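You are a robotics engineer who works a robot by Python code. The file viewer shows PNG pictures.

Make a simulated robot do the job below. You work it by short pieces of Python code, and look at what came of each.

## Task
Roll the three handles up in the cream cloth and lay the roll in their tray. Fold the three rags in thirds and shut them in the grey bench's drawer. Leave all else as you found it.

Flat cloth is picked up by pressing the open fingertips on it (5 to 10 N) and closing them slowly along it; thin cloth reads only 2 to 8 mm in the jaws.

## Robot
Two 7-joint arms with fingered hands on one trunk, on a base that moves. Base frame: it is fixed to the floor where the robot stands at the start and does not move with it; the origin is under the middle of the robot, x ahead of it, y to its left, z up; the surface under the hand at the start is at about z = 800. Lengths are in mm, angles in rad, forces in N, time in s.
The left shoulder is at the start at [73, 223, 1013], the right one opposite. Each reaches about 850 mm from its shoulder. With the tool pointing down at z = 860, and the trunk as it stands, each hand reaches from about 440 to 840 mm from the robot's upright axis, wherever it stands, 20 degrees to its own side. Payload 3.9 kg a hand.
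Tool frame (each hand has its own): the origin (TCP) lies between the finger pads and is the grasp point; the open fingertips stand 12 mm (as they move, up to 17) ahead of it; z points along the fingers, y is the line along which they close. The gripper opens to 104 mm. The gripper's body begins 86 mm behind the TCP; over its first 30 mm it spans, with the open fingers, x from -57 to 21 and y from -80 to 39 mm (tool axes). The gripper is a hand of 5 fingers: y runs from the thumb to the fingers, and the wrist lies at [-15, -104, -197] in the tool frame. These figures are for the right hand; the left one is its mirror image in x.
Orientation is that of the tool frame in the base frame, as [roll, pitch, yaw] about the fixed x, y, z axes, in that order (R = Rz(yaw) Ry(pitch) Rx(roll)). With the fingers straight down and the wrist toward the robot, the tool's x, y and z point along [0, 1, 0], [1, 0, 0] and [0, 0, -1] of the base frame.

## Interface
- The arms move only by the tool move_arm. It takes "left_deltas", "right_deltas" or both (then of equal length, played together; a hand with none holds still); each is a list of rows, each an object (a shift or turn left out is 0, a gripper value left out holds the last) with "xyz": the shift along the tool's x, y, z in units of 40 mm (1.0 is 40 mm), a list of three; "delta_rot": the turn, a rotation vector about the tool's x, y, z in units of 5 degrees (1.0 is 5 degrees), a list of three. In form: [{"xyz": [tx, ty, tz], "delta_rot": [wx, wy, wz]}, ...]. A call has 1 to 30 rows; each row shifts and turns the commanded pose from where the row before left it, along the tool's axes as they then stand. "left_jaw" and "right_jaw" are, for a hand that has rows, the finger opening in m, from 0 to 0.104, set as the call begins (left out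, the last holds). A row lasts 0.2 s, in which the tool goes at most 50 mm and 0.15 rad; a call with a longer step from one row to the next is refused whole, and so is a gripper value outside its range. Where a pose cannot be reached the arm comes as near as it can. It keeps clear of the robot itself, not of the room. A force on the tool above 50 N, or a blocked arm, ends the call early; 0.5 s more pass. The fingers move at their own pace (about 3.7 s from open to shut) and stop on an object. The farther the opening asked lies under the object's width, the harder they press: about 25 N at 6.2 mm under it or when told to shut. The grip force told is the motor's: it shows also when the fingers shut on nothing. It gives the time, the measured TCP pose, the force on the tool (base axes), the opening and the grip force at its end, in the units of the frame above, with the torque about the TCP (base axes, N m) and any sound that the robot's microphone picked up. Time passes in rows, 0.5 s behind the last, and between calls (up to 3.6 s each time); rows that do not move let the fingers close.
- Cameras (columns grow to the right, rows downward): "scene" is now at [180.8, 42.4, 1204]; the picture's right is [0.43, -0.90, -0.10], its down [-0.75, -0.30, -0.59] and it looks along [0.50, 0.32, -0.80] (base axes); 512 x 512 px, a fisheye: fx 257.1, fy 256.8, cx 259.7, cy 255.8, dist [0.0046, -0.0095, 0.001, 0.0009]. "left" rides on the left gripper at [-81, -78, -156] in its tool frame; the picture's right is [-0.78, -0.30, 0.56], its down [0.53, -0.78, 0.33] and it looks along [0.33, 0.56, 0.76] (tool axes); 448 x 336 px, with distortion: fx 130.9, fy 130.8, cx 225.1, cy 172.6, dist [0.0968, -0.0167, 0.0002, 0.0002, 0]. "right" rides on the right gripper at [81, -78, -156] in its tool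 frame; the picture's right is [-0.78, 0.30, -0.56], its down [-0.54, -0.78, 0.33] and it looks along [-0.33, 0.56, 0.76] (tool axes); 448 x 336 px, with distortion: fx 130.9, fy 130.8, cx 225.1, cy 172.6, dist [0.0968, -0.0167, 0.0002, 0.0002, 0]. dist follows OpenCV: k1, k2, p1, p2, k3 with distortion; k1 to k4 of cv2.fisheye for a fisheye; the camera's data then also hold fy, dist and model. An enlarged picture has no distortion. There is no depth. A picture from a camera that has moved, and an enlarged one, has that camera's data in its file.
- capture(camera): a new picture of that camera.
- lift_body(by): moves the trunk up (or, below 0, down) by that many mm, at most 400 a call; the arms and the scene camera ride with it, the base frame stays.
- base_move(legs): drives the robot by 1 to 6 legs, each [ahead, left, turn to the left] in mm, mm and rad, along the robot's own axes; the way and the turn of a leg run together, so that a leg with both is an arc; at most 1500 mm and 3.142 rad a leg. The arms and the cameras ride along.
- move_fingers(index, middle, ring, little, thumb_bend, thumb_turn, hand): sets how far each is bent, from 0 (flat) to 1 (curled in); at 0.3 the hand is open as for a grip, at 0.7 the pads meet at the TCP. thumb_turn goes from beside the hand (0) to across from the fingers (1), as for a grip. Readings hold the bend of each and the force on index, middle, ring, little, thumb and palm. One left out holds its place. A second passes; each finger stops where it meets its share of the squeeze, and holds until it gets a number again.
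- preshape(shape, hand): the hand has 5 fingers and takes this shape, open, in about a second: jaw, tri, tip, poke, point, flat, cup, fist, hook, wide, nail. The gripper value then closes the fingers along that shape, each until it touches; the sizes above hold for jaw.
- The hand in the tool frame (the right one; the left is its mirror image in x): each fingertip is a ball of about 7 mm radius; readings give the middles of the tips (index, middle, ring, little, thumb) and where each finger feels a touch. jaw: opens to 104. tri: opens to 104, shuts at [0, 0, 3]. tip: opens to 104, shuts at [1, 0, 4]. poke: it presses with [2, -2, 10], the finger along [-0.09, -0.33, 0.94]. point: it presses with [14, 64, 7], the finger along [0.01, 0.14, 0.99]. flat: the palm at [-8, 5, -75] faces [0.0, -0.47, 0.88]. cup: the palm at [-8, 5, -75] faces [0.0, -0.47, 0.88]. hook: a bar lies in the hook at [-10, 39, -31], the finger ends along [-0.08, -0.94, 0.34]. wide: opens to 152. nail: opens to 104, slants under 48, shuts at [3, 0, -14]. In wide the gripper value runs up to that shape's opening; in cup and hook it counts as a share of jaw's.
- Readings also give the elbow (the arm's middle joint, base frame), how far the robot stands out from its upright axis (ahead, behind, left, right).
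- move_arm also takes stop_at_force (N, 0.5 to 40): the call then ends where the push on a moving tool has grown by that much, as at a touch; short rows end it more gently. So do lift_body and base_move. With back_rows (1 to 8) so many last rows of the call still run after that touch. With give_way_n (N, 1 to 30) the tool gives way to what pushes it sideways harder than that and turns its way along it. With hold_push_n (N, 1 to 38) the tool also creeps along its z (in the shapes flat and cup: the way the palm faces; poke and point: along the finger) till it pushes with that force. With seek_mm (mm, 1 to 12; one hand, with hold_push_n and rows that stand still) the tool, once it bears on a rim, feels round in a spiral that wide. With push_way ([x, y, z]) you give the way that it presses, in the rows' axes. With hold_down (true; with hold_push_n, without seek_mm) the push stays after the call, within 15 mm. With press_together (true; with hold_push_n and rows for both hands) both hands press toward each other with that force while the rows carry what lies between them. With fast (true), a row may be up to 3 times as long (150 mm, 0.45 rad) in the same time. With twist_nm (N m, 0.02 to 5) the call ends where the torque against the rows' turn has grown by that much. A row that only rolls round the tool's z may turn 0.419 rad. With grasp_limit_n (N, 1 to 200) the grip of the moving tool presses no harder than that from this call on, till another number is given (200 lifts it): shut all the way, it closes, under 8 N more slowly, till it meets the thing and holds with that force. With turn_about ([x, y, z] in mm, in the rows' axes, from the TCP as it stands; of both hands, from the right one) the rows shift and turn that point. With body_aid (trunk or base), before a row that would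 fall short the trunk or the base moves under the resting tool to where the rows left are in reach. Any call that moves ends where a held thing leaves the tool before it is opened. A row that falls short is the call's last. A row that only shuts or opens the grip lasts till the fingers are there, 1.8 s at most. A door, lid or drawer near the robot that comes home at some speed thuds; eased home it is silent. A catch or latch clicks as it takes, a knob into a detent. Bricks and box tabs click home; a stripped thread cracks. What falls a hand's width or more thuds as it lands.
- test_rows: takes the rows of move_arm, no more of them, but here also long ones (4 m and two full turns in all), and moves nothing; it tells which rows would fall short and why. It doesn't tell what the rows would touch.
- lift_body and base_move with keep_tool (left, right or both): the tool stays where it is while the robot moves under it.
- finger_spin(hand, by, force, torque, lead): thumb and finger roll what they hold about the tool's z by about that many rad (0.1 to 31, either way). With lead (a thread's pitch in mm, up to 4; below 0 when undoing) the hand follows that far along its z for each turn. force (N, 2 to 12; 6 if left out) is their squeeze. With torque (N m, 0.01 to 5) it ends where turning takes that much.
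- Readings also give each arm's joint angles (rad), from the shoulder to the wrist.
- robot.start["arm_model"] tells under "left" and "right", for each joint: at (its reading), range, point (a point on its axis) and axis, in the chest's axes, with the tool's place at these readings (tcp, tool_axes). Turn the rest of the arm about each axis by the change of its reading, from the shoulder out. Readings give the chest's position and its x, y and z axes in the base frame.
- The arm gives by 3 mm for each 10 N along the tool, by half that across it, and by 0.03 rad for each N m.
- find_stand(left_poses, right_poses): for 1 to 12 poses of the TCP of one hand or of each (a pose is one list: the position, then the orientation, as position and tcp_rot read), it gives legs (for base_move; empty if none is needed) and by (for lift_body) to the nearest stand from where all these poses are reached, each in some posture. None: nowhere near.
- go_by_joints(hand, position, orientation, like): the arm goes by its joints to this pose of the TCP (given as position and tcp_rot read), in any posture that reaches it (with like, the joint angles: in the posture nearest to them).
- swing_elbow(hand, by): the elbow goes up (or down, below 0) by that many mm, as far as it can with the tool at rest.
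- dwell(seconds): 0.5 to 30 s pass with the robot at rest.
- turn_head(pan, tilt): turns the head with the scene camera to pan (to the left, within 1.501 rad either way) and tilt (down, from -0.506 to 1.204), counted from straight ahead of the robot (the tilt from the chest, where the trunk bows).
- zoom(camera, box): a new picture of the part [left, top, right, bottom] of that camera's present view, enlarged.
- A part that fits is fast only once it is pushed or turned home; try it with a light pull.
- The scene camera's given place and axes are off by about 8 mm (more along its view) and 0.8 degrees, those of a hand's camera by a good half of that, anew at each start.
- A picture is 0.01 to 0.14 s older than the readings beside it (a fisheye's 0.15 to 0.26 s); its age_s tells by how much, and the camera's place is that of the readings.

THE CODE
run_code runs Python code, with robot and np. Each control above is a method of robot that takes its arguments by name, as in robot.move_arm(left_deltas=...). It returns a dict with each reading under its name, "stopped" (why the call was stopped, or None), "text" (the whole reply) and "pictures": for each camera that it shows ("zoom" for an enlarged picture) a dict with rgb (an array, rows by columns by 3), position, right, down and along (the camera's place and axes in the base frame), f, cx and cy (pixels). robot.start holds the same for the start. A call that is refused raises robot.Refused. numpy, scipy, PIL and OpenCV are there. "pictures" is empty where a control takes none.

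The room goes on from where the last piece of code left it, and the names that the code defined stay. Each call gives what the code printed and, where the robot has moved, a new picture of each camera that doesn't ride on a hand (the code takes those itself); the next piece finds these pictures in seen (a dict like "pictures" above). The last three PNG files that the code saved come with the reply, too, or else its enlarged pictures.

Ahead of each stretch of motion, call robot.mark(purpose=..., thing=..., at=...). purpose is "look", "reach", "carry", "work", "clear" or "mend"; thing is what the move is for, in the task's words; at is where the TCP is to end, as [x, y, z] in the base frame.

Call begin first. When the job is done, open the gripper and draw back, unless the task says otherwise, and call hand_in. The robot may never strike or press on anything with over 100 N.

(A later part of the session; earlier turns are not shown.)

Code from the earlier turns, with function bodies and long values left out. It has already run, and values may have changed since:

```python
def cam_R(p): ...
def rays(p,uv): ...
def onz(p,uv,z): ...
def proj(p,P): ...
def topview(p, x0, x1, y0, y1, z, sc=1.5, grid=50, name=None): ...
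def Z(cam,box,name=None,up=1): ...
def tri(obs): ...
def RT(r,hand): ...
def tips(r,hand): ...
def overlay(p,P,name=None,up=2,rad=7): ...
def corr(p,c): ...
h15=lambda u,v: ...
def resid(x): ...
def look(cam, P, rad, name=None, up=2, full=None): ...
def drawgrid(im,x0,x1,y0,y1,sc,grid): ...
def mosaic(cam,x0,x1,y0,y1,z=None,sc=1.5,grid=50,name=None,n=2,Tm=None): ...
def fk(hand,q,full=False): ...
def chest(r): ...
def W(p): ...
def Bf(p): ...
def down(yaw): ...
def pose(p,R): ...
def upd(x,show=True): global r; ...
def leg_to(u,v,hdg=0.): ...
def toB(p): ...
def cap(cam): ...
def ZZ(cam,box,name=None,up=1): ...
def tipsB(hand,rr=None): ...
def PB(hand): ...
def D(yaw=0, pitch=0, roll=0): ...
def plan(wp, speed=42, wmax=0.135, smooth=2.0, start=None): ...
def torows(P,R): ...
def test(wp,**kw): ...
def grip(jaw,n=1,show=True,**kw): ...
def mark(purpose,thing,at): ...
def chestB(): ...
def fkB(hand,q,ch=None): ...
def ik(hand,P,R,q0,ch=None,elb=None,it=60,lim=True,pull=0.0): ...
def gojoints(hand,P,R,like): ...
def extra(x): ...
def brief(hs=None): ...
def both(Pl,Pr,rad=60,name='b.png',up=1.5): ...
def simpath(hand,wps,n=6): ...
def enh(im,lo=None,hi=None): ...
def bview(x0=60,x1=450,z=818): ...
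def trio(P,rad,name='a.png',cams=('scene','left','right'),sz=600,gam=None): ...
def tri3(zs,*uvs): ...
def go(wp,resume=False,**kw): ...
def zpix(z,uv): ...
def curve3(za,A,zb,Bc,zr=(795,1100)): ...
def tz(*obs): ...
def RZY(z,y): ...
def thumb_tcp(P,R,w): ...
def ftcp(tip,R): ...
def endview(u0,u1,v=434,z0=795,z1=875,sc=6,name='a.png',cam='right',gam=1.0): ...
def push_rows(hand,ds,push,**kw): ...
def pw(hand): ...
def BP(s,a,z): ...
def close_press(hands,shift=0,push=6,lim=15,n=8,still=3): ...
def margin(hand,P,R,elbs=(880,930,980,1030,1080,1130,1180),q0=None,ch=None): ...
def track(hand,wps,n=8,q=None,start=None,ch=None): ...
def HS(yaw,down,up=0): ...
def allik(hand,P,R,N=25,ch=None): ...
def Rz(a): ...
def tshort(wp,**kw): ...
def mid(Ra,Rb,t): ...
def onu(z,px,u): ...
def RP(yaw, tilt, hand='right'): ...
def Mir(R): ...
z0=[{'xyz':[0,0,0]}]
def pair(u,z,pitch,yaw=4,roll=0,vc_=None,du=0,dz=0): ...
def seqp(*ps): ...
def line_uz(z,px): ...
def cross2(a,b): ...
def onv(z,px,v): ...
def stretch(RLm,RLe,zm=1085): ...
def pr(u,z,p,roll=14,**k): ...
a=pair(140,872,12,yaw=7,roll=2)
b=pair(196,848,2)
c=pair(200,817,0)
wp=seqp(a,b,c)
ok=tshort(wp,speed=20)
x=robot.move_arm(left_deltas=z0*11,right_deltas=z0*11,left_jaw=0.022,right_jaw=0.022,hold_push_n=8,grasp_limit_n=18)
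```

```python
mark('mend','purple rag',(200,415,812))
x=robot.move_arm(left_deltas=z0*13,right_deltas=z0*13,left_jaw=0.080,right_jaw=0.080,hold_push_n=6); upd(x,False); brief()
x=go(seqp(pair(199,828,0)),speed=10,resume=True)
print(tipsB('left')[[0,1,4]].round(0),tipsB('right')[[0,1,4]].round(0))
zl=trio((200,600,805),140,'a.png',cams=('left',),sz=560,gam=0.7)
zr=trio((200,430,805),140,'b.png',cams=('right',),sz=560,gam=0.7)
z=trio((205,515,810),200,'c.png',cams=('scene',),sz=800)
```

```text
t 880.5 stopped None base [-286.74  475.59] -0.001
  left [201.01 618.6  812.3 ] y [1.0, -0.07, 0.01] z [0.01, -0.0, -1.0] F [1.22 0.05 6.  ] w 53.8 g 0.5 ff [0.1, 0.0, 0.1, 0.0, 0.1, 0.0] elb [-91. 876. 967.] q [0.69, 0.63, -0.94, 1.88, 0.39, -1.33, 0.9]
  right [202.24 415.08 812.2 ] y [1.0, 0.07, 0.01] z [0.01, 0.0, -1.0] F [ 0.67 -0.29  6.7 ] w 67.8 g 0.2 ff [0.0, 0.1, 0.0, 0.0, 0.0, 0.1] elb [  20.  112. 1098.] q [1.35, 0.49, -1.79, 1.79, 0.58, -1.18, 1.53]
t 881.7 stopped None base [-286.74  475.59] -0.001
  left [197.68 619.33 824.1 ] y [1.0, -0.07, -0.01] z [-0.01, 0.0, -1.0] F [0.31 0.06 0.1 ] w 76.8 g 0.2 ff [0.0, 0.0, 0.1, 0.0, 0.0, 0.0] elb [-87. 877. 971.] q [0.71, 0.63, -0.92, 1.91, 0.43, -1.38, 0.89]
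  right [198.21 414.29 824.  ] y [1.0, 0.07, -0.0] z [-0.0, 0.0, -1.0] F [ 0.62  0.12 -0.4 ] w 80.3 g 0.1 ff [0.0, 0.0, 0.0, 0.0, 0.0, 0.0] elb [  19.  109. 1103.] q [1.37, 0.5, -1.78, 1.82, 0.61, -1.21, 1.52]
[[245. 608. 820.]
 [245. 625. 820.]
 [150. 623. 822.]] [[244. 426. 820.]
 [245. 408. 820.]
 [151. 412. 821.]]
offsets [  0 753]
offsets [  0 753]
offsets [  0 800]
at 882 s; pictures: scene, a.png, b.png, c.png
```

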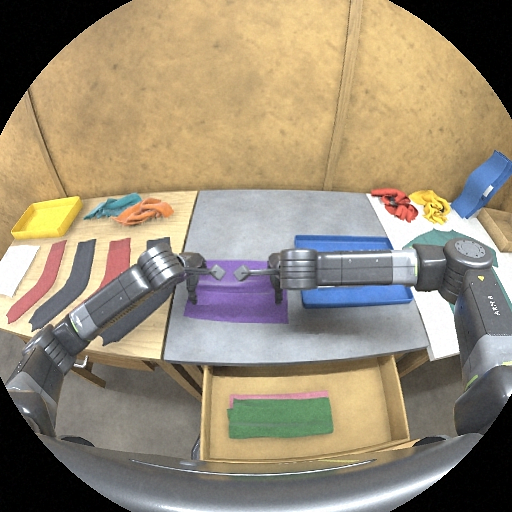

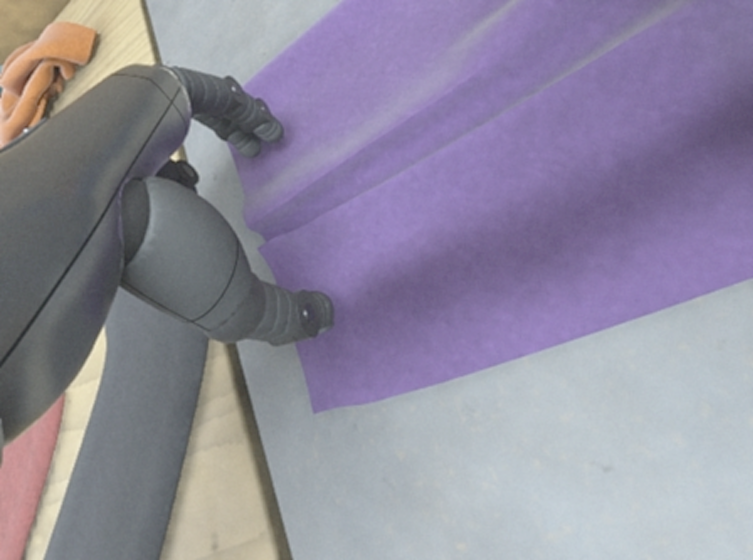

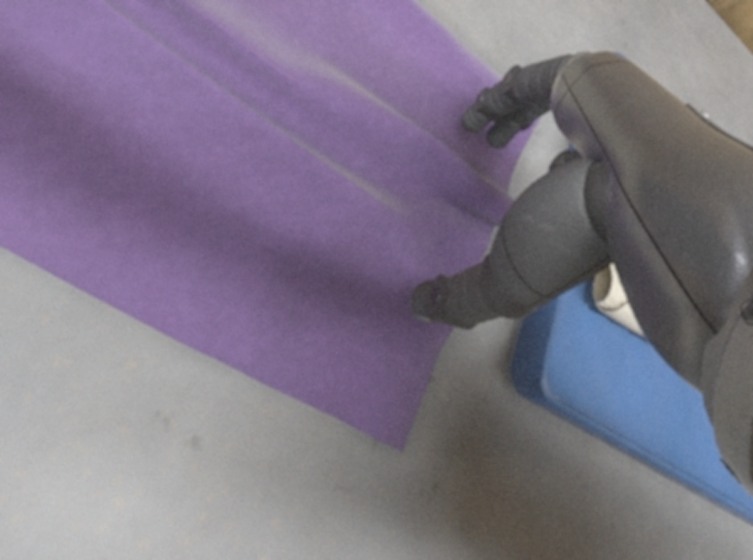

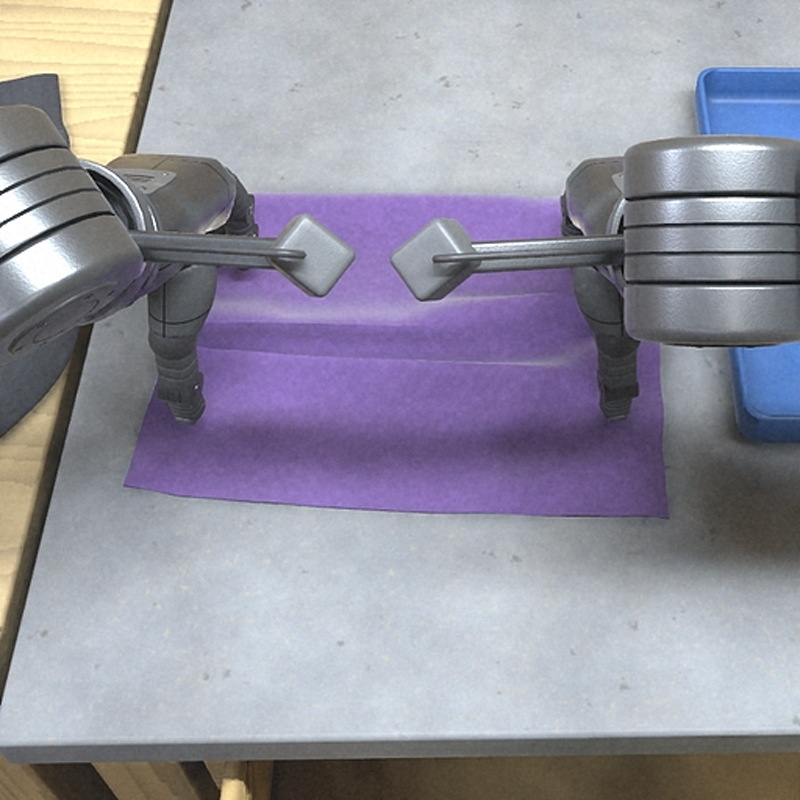

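```python
for px,zz_ in (((123,486),803),((669,518),803),((400,512),803),((185,496),803),((615,517),803),((260,194),814),((550,198),814),((205,349),810),((400,361),810),((570,364),806),((205,322),812),((400,318),812),((560,294),812)): print(px,onz(z[0],zpix(z[0],px),zz_))
zl=trio((200,632,808),60,'a.png',cams=('left','right'),sz=650,gam=0.6)
zr=trio((200,402,808),60,'b.png',cams=('right','left'),sz=650,gam=0.6)
```

```text
(123, 486) [[118.06 652.26 803.  ]]
(669, 518) [[ 99.42 387.26 803.  ]]
(400, 512) [[103.44 516.79 803.  ]]
(185, 496) [[112.54 621.31 803.  ]]
(615, 517) [[100.12 413.26 803.  ]]
(260, 194) [[295.57 605.85 814.  ]]
(550, 198) [[292.19 439.48 814.  ]]
(205, 349) [[192.62 622.48 810.  ]]
(400, 361) [[184.72 520.41 810.  ]]
(570, 364) [[185.03 431.79 806.  ]]
(205, 322) [[208.28 624.49 812.  ]]
(400, 318) [[210.41 521.57 812.  ]]
(560, 294) [[225.78 435.89 812.  ]]
offsets [   0  874 1748]
offsets [   0  874 1748]
at 882 s; pictures: a.png, b.png
```

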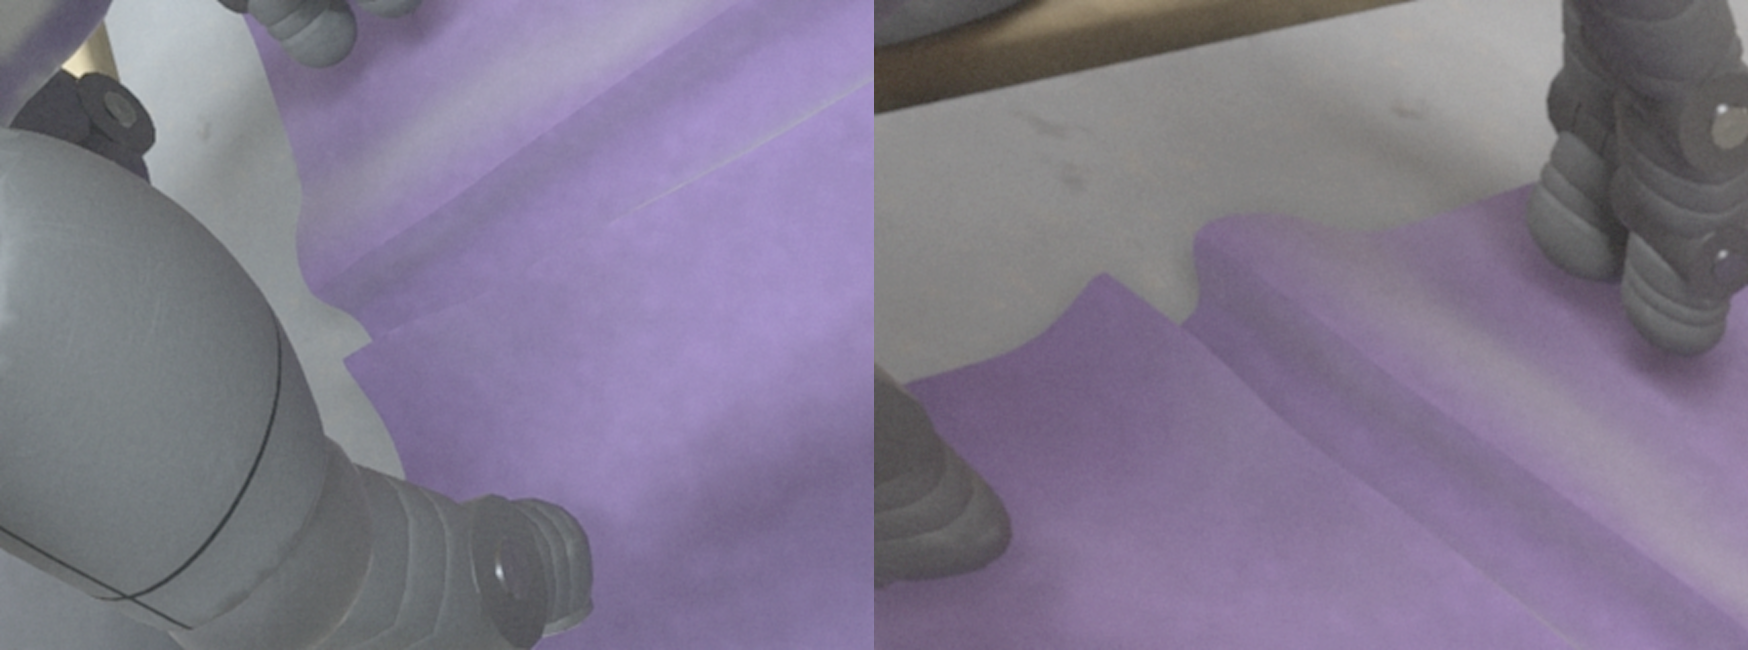

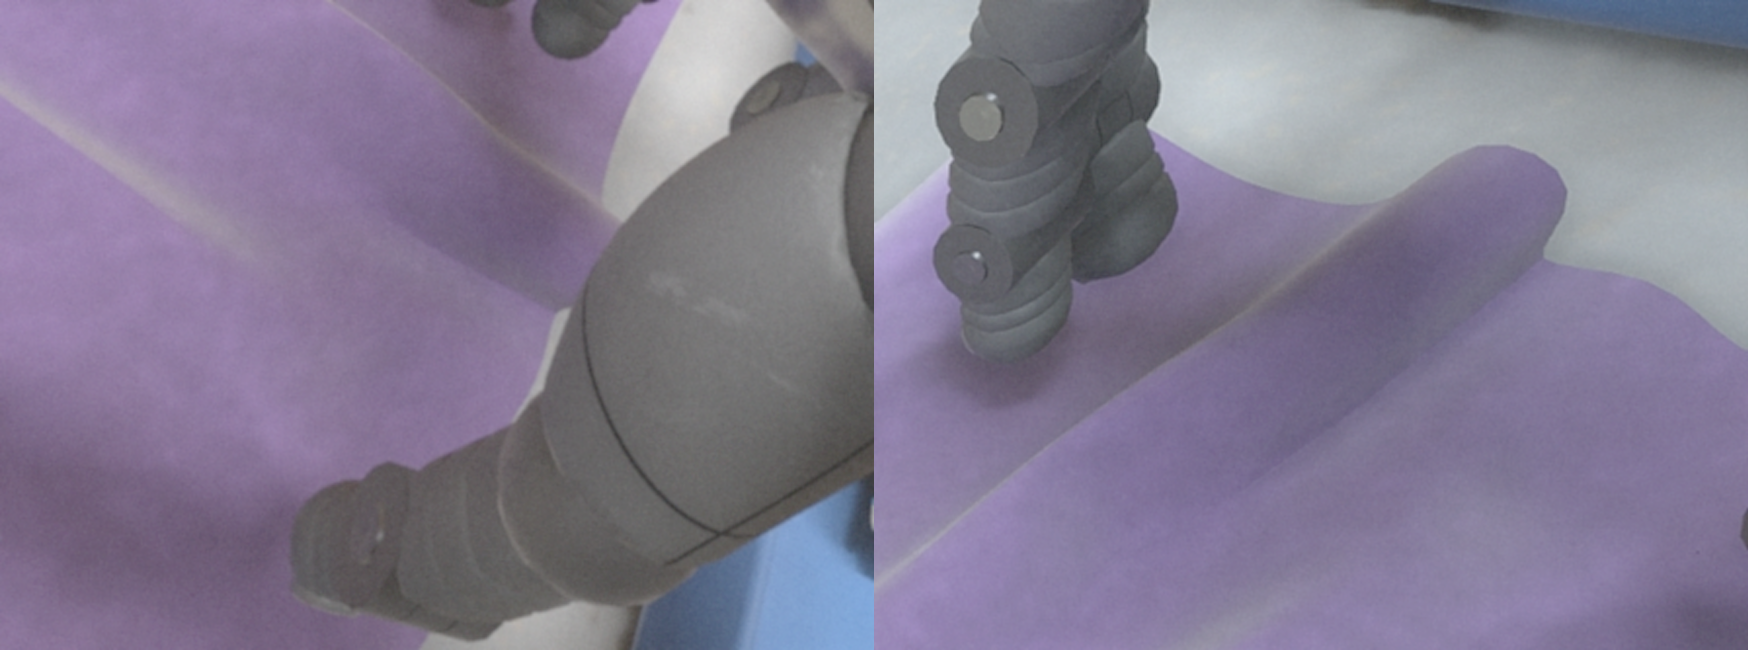

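```python
mark('mend','purple rag',(199,415,811))
x=go(seqp(pair(199,815,0)),speed=10,show=False)
x=robot.move_arm(left_deltas=z0*4,right_deltas=z0*4,hold_push_n=5); upd(x,False)
x=robot.move_arm(left_deltas=z0*12,right_deltas=z0*12,left_jaw=0.104,right_jaw=0.100,hold_push_n=4); upd(x,False); brief()
print(tipsB('left')[[0,1,4]].round(0),tipsB('right')[[0,1,4]].round(0))
zl=trio((200,600,805),140,'a.png',cams=('left',),sz=560,gam=0.7)
zr=trio((200,430,805),140,'b.png',cams=('right',),sz=560,gam=0.7)
z=trio((205,515,810),200,'c.png',cams=('scene',),sz=800)
```

```text
t 887.0 stopped None base [-286.74  475.59] -0.001
  left [199.65 618.98 812.3 ] y [1.0, -0.07, 0.01] z [0.01, -0.0, -1.0] F [ 1.18 -0.25  3.3 ] w 103.4 g 0.1 ff [0.0, 0.1, 0.1, 0.0, 0.0, 0.0] elb [-92. 876. 966.] q [0.68, 0.63, -0.93, 1.89, 0.38, -1.34, 0.9]
  right [200.61 414.18 812.3 ] y [1.0, 0.07, 0.01] z [0.01, -0.01, -1.0] F [ 1.7  -0.12  4.  ] w 95.7 g 0.0 ff [0.0, 0.1, 0.0, 0.0, 0.0, 0.1] elb [  19.  114. 1095.] q [1.34, 0.49, -1.78, 1.8, 0.57, -1.2, 1.52]
[[258. 607. 810.]
 [259. 624. 809.]
 [141. 623. 810.]] [[257. 427. 810.]
 [257. 410. 809.]
 [142. 410. 809.]]
offsets [  0 753]
offsets [  0 753]
offsets [  0 800]
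at 887 s; pictures: scene, a.png, b.png, c.png
```

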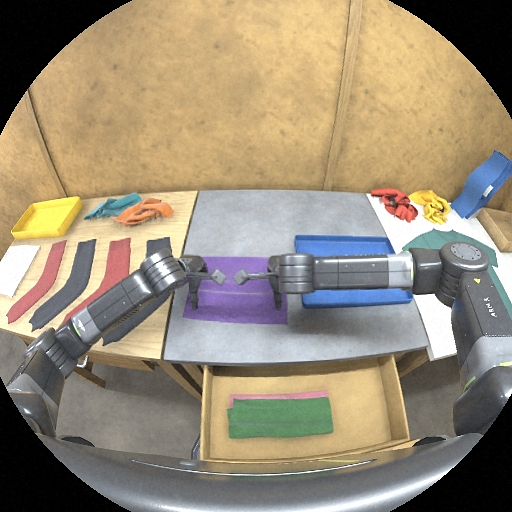

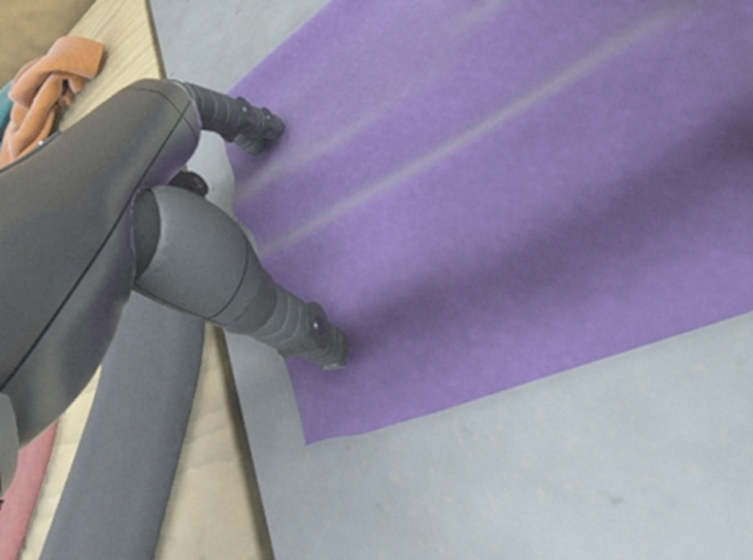

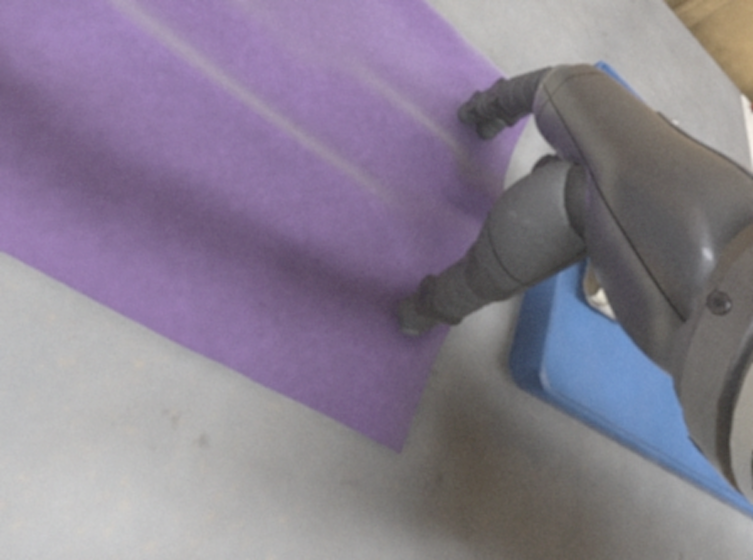

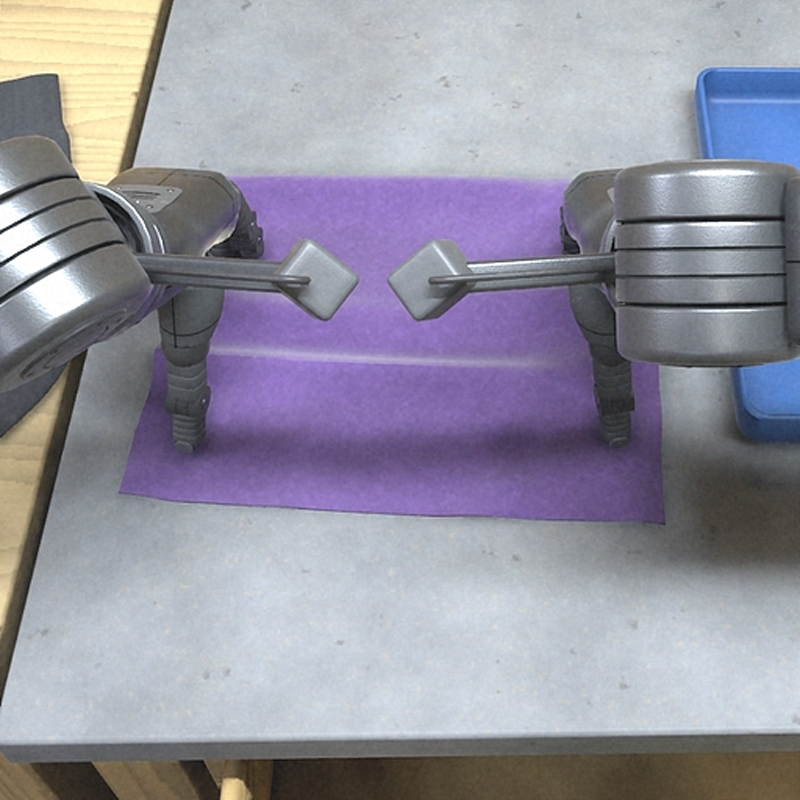

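```python
for px,zz_ in (((185,501),803),((615,521),803),((400,514),803),((260,177),814),((550,183),814),((215,352),810),((400,360),809),((540,365),806),((230,300),808),((560,292),808)): print(px,onz(z[0],zpix(z[0],px),zz_))
R_=D(4,0,0)
mark('reach','purple rag',(192,415,815))
x=go({'left':[((199,619,826),Mir(R_))],'right':[((197,415,826),R_)]},speed=14,show=False)
x=go({'left':[((198,619,825),Mir(R_))],'right':[((192,415,825),R_)]},jaw={'left':36,'right':40},speed=3,still=8)
print(tipsB('left')[[0,1,4]].round(0),tipsB('right')[[0,1,4]].round(0))
zl=trio((198,622,808),60,'a.png',cams=('left','right'),sz=600,gam=0.6)
zr=trio((192,412,808),60,'b.png',cams=('right','left'),sz=600,gam=0.6)
```

```text
(185, 501) [[109.47 620.84 803.  ]]
(615, 521) [[ 97.57 413.21 803.  ]]
(400, 514) [[101.94 516.62 803.  ]]
(260, 177) [[308.29 607.4  814.  ]]
(550, 183) [[303.32 438.99 814.  ]]
(215, 352) [[190.37 616.96 810.  ]]
(400, 360) [[185.6  520.42 809.  ]]
(540, 365) [[184.09 447.36 806.  ]]
(230, 300) [[225.06 614.25 808.  ]]
(560, 292) [[229.67 435.43 808.  ]]
t 890.6 stopped None base [-286.74  475.59] -0.001
  left [198.08 619.38 825.4 ] y [1.0, -0.07, -0.0] z [-0.0, 0.0, -1.0] F [ 0.28 -0.14  0.  ] w 36.8 g 0.0 ff [0.1, 0.0, 0.0, 0.0, 0.0, 0.1] elb [-88. 876. 970.] q [0.7, 0.63, -0.92, 1.91, 0.42, -1.38, 0.89]
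  right [192.35 415.04 824.9 ] y [1.0, 0.07, -0.0] z [-0.0, 0.0, -1.0] F [ 0.45  0.35 -0.5 ] w 40.6 g 0.0 ff [0.1, 0.0, 0.0, 0.0, 0.0, 0.0] elb [  17.  107. 1101.] q [1.36, 0.51, -1.76, 1.84, 0.6, -1.22, 1.52]
   + left_mean force [0.27, -0.03, 0.07]
   + right_mean force [0.42, 0.3, -0.56]
[[222. 609. 821.]
 [224. 627. 821.]
 [173. 621. 822.]] [[219. 425. 821.]
 [220. 408. 821.]
 [164. 414. 822.]]
offsets [   0  807 1614]
offsets [   0  807 1614]
at 891 s; pictures: scene, a.png, b.png
```

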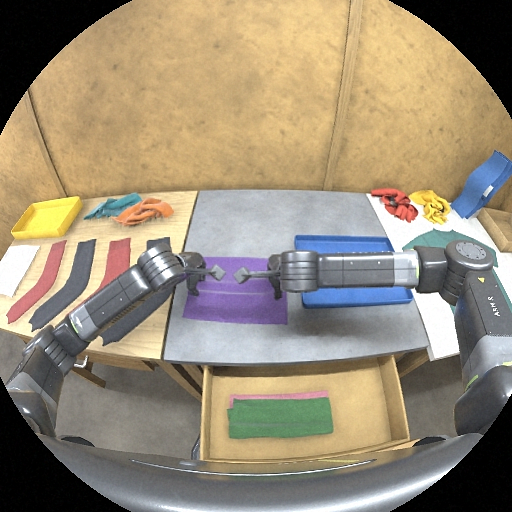

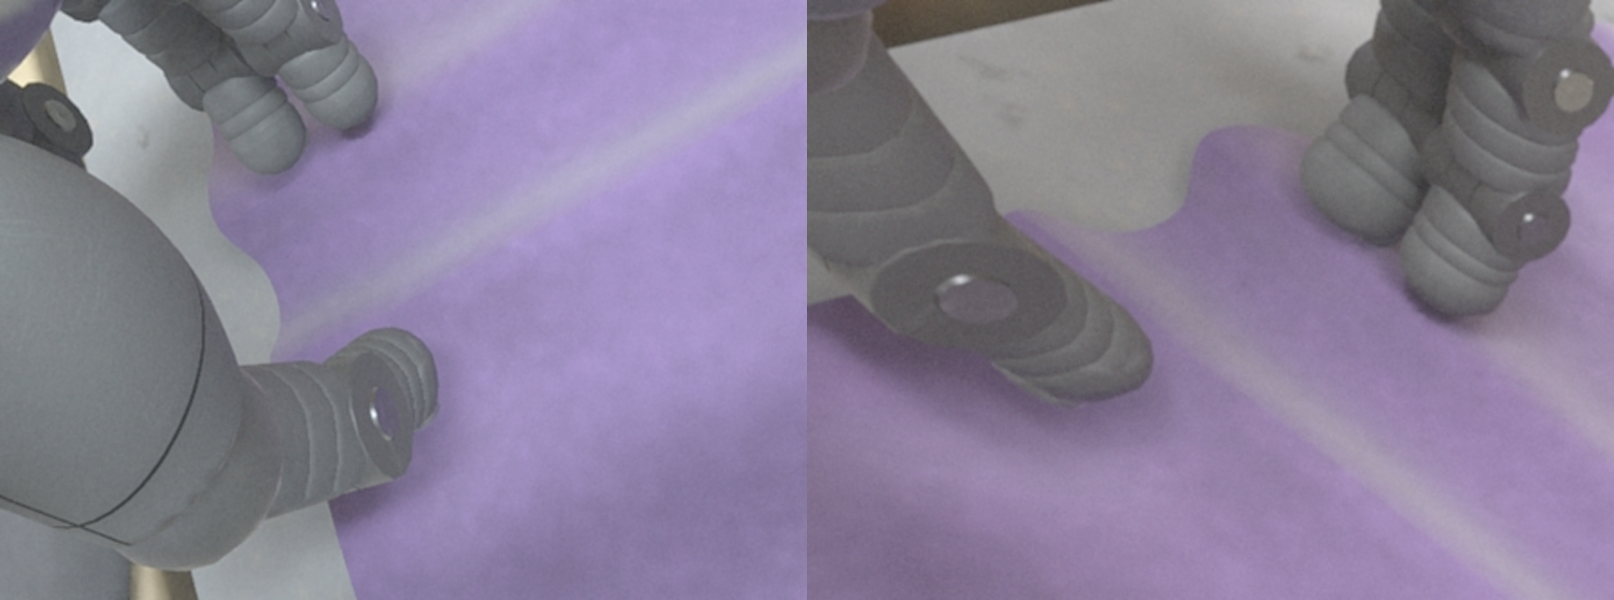

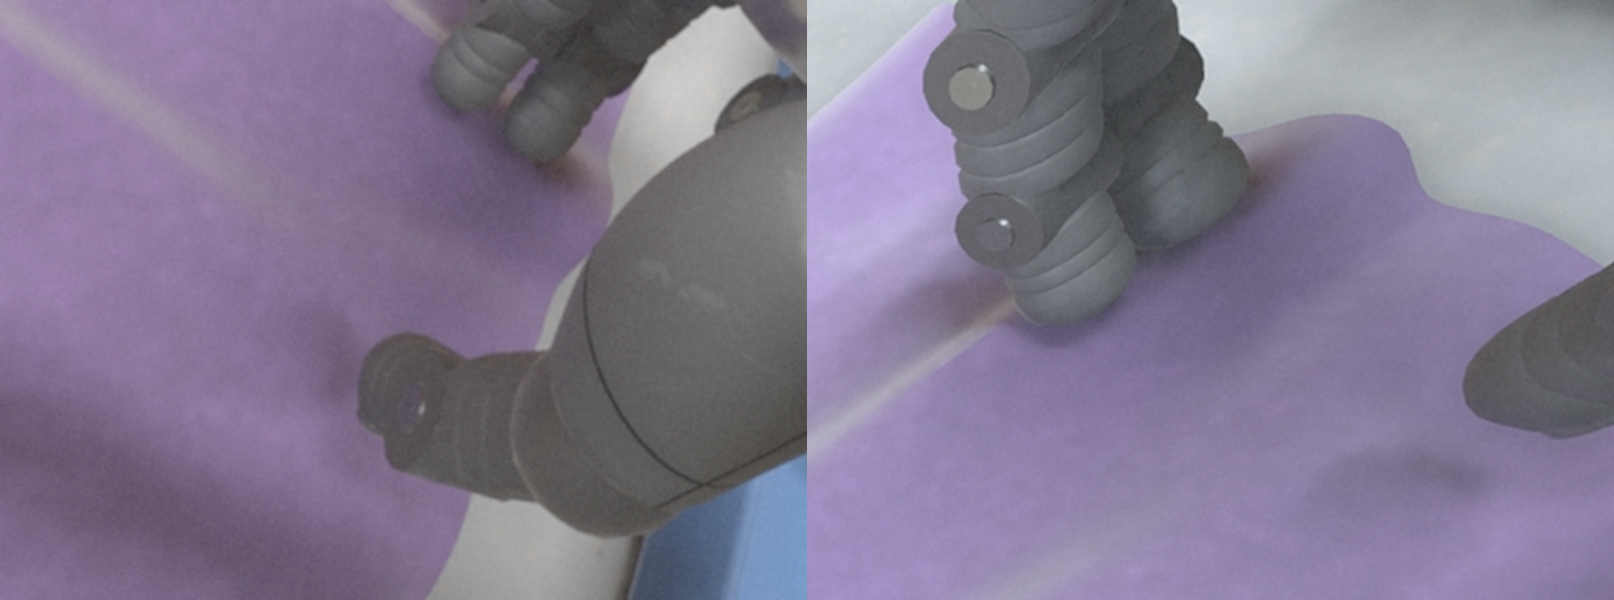

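```python
mark('reach','purple rag',(192,415,811))
x=go({'left':[((198,619,814),Mir(R_))],'right':[((191,415,814),R_)]},speed=7,show=False)
x=robot.move_arm(left_deltas=z0*4,right_deltas=z0*4,hold_push_n=7); upd(x,False)
close_press(['left','right'],push=7,lim=18,n=8,still=3)
zl=trio((198,622,812),55,'a.png',cams=('left','right'),sz=600,gam=0.6)
zr=trio((192,412,812),55,'b.png',cams=('right','left'),sz=600,gam=0.6)
z=trio((205,515,810),170,'c.png',cams=('scene',),sz=800)
```

```text
t 897.4 stopped None base [-286.74  475.59] -0.001
  left [198.27 618.45 812.  ] y [1.0, -0.08, 0.01] z [0.01, -0.0, -1.0] F [ 0.44 -0.46  6.7 ] w 0.0 g 17.9 ff [0.0, 0.0, 0.1, 0.1, 0.1, 0.1] elb [-93. 876. 965.] q [0.68, 0.63, -0.93, 1.89, 0.39, -1.33, 0.89]
  right [191.33 416.48 813.7 ] y [1.0, 0.07, 0.01] z [0.01, -0.0, -1.0] F [0.3  0.77 7.2 ] w 0.0 g 18.2 ff [0.1, 0.0, 0.1, 0.0, 0.1, 0.1] elb [  16.  111. 1092.] q [1.33, 0.5, -1.77, 1.83, 0.56, -1.22, 1.52]
left [[197.2, 610.8, 809.2], [196.9, 629.0, 808.7], [195.9, 619.1, 809.4]]
right [[194.1, 425.3, 809.3], [194.1, 409.4, 809.6], [182.6, 416.7, 809.3]]
offsets [   0  807 1614]
offsets [   0  807 1614]
offsets [  0 800]
at 897 s; pictures: scene, a.png, b.png, c.png
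```

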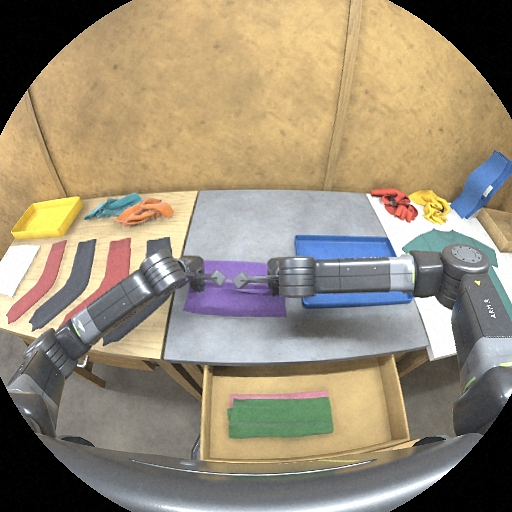

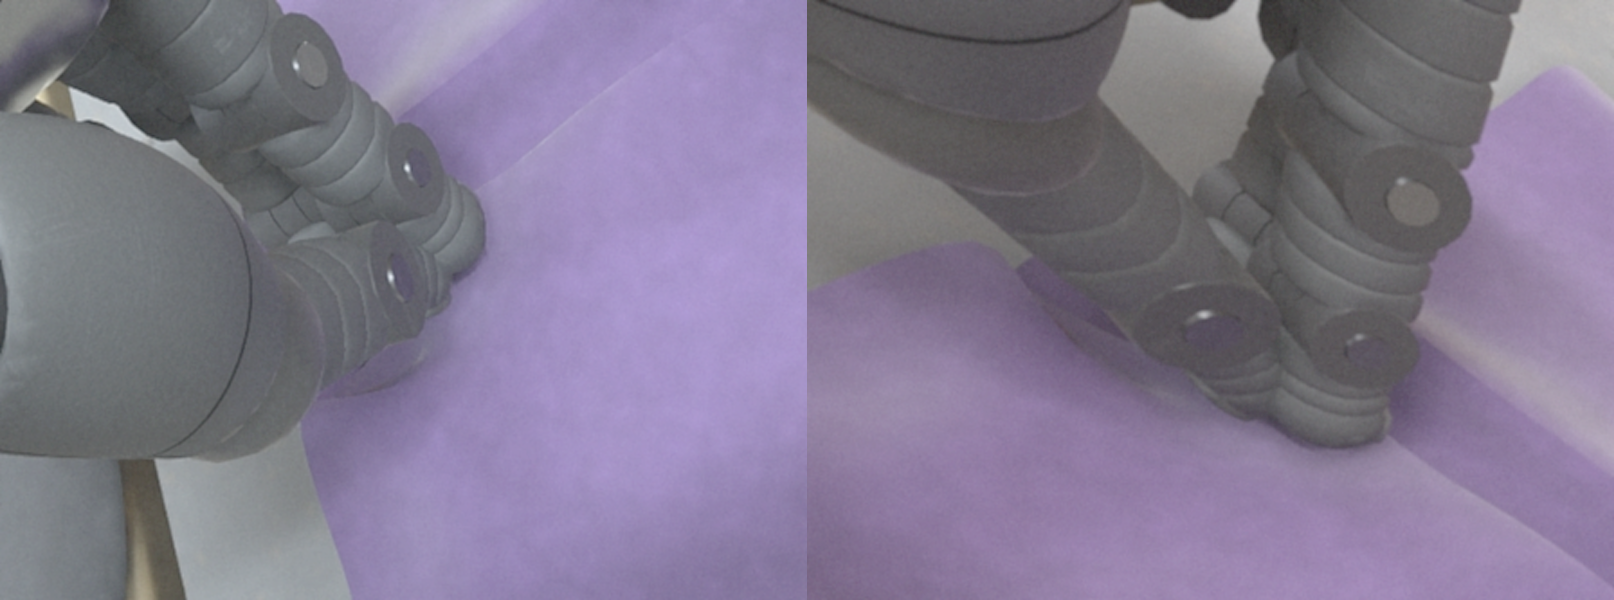

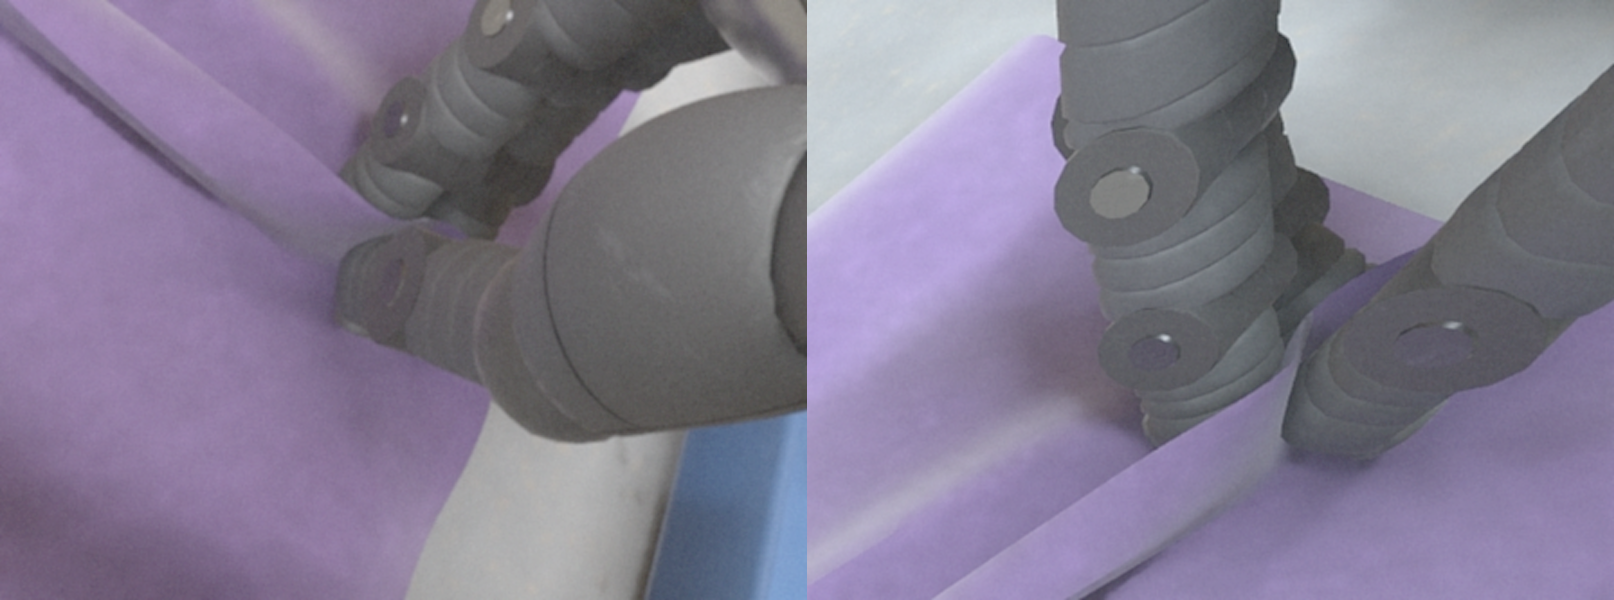

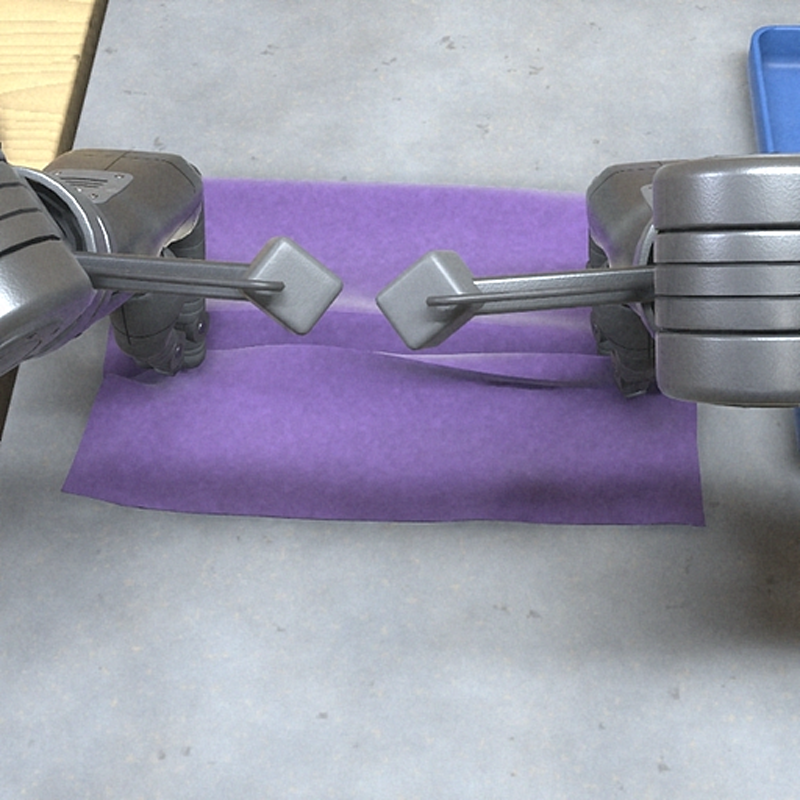

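```python
mark('mend','purple rag',(198,619,836))
x=go({'left':[((198,619,824),Mir(R_))],'right':[((191,415,820),R_)]},speed=10,show=False,resume=True); print(x['stopped'])
x=go({'left':[((198,619,838),Mir(R_))]},jaw=46,speed=3,still=3,resume=True)
print(tipsB('left')[[0,1,4]].round(0),tipsB('right')[[0,1,4]].round(0))
zl=trio((198,615,812),70,'a.png',cams=('left','right'),sz=650,gam=0.6)
z=trio((205,515,810),170,'c.png',cams=('scene',),sz=800)
```

```text
None
t 902.3 stopped None base [-286.74  475.59] -0.001
  left [198.25 619.86 837.7 ] y [1.0, -0.07, 0.0] z [0.0, -0.0, -1.0] F [0.32 0.16 0.3 ] w 46.1 g 0.1 ff [0.0, 0.0, 0.1, 0.0, 0.0, 0.0] elb [-87. 878. 972.] q [0.71, 0.63, -0.9, 1.93, 0.43, -1.4, 0.88]
  right [190.22 414.11 815.4 ] y [1.0, 0.07, -0.01] z [-0.01, -0.0, -1.0] F [0.52 0.13 0.3 ] w 0.0 g 18.1 ff [0.1, 0.0, 0.1, 0.1, 0.0, 0.0] elb [  16.  108. 1094.] q [1.33, 0.51, -1.76, 1.83, 0.58, -1.23, 1.52]
   + left_mean force [0.24, 0.09, 0.14]
   + right_mean force [0.53, 0.23, 0.24]
[[227. 608. 834.]
 [229. 627. 834.]
 [168. 622. 834.]] [[193. 423. 811.]
 [193. 407. 811.]
 [181. 414. 811.]]
offsets [   0  874 1748]
offsets [  0 800]
at 902 s; pictures: scene, a.png, c.png
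```

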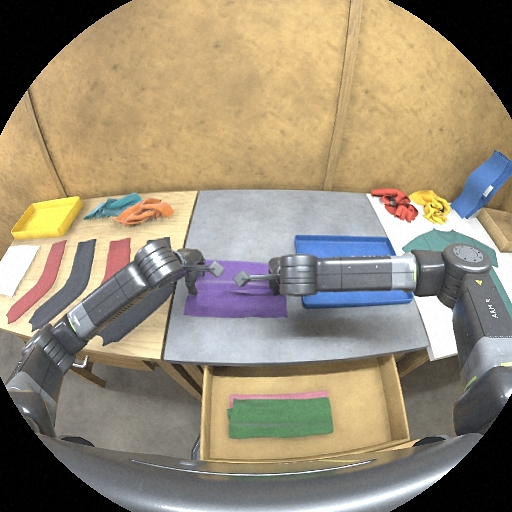

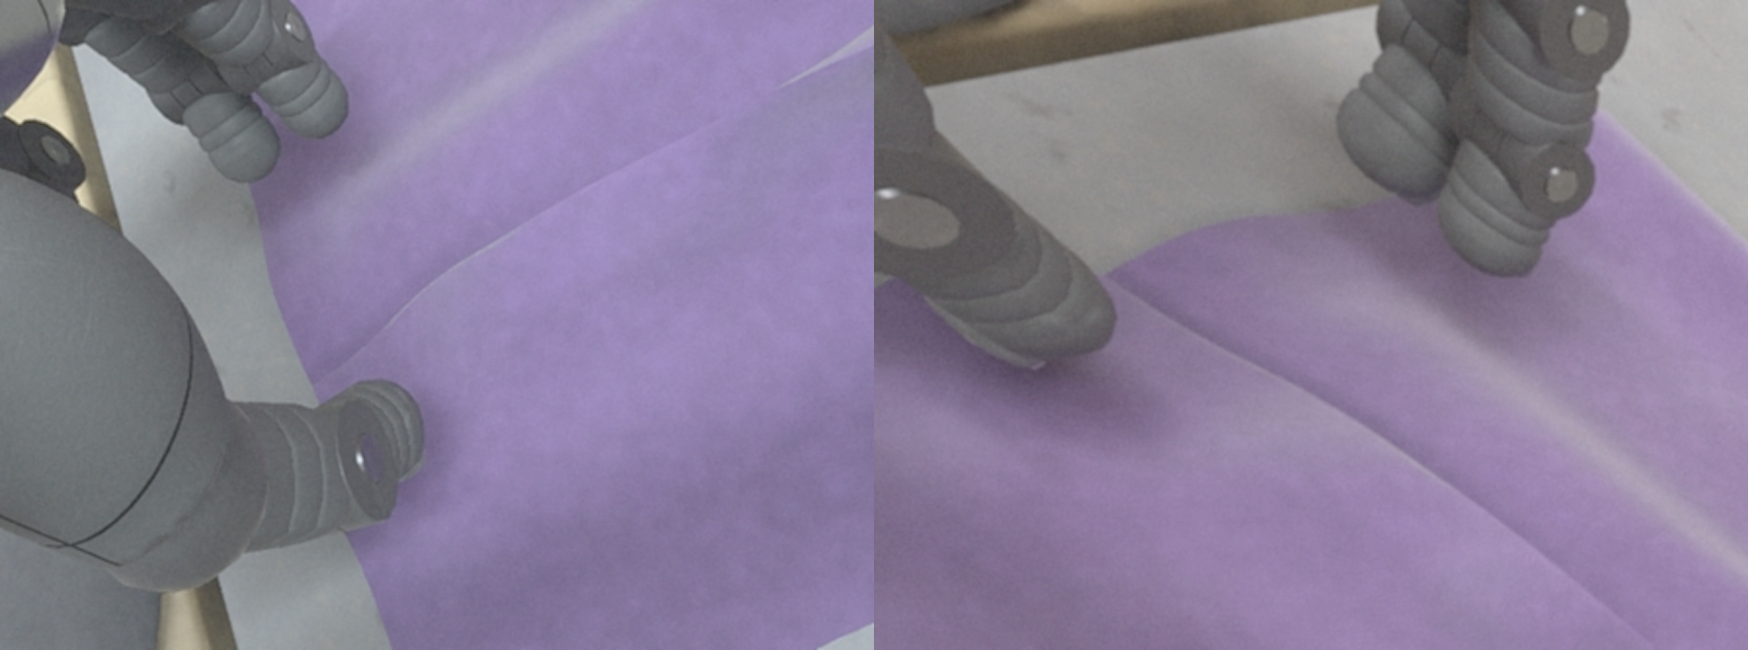

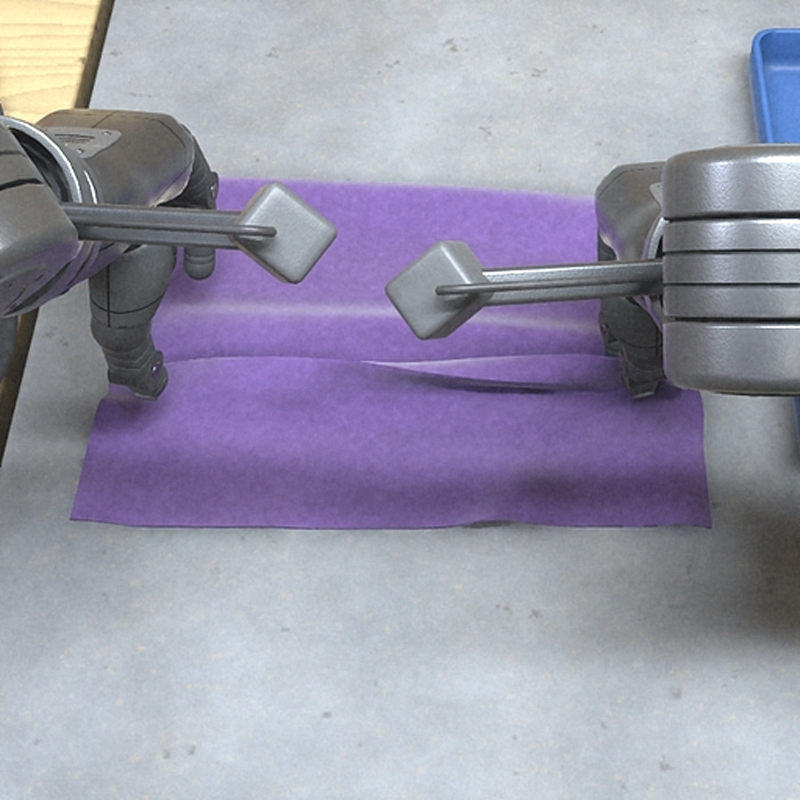

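```python
mark('mend','purple rag',(190,417,864))
x=go({'right':[((190,417,864),R_)],'left':[((196,619,846),Mir(R_))]},speed=10)
zl=trio((195,605,815),80,'a.png',cams=('left','right'),sz=650,gam=0.6)
z=trio((205,515,810),170,'c.png',cams=('scene',),sz=800)
```

```text
t 904.1 stopped None base [-286.74  475.59] -0.001
  left [196.01 618.94 846.  ] y [1.0, -0.07, 0.0] z [0.0, -0.0, -1.0] F [ 0.2  -0.03  0.1 ] w 46.1 g 0.0 ff [0.0, 0.0, 0.0, 0.0, 0.0, 0.0] elb [-85. 878. 975.] q [0.72, 0.64, -0.9, 1.95, 0.44, -1.43, 0.89]
  right [189.89 416.27 864.1 ] y [1.0, 0.07, -0.0] z [-0.0, -0.0, -1.0] F [ 0.56  0.43 -0.4 ] w 0.0 g 18.0 ff [0.0, 0.0, 0.0, 0.0, 0.1, 0.0] elb [  19.  103. 1119.] q [1.41, 0.52, -1.72, 1.9, 0.67, -1.3, 1.5]
offsets [   0  874 1748]
offsets [  0 800]
at 904 s; pictures: scene, a.png, c.png
```

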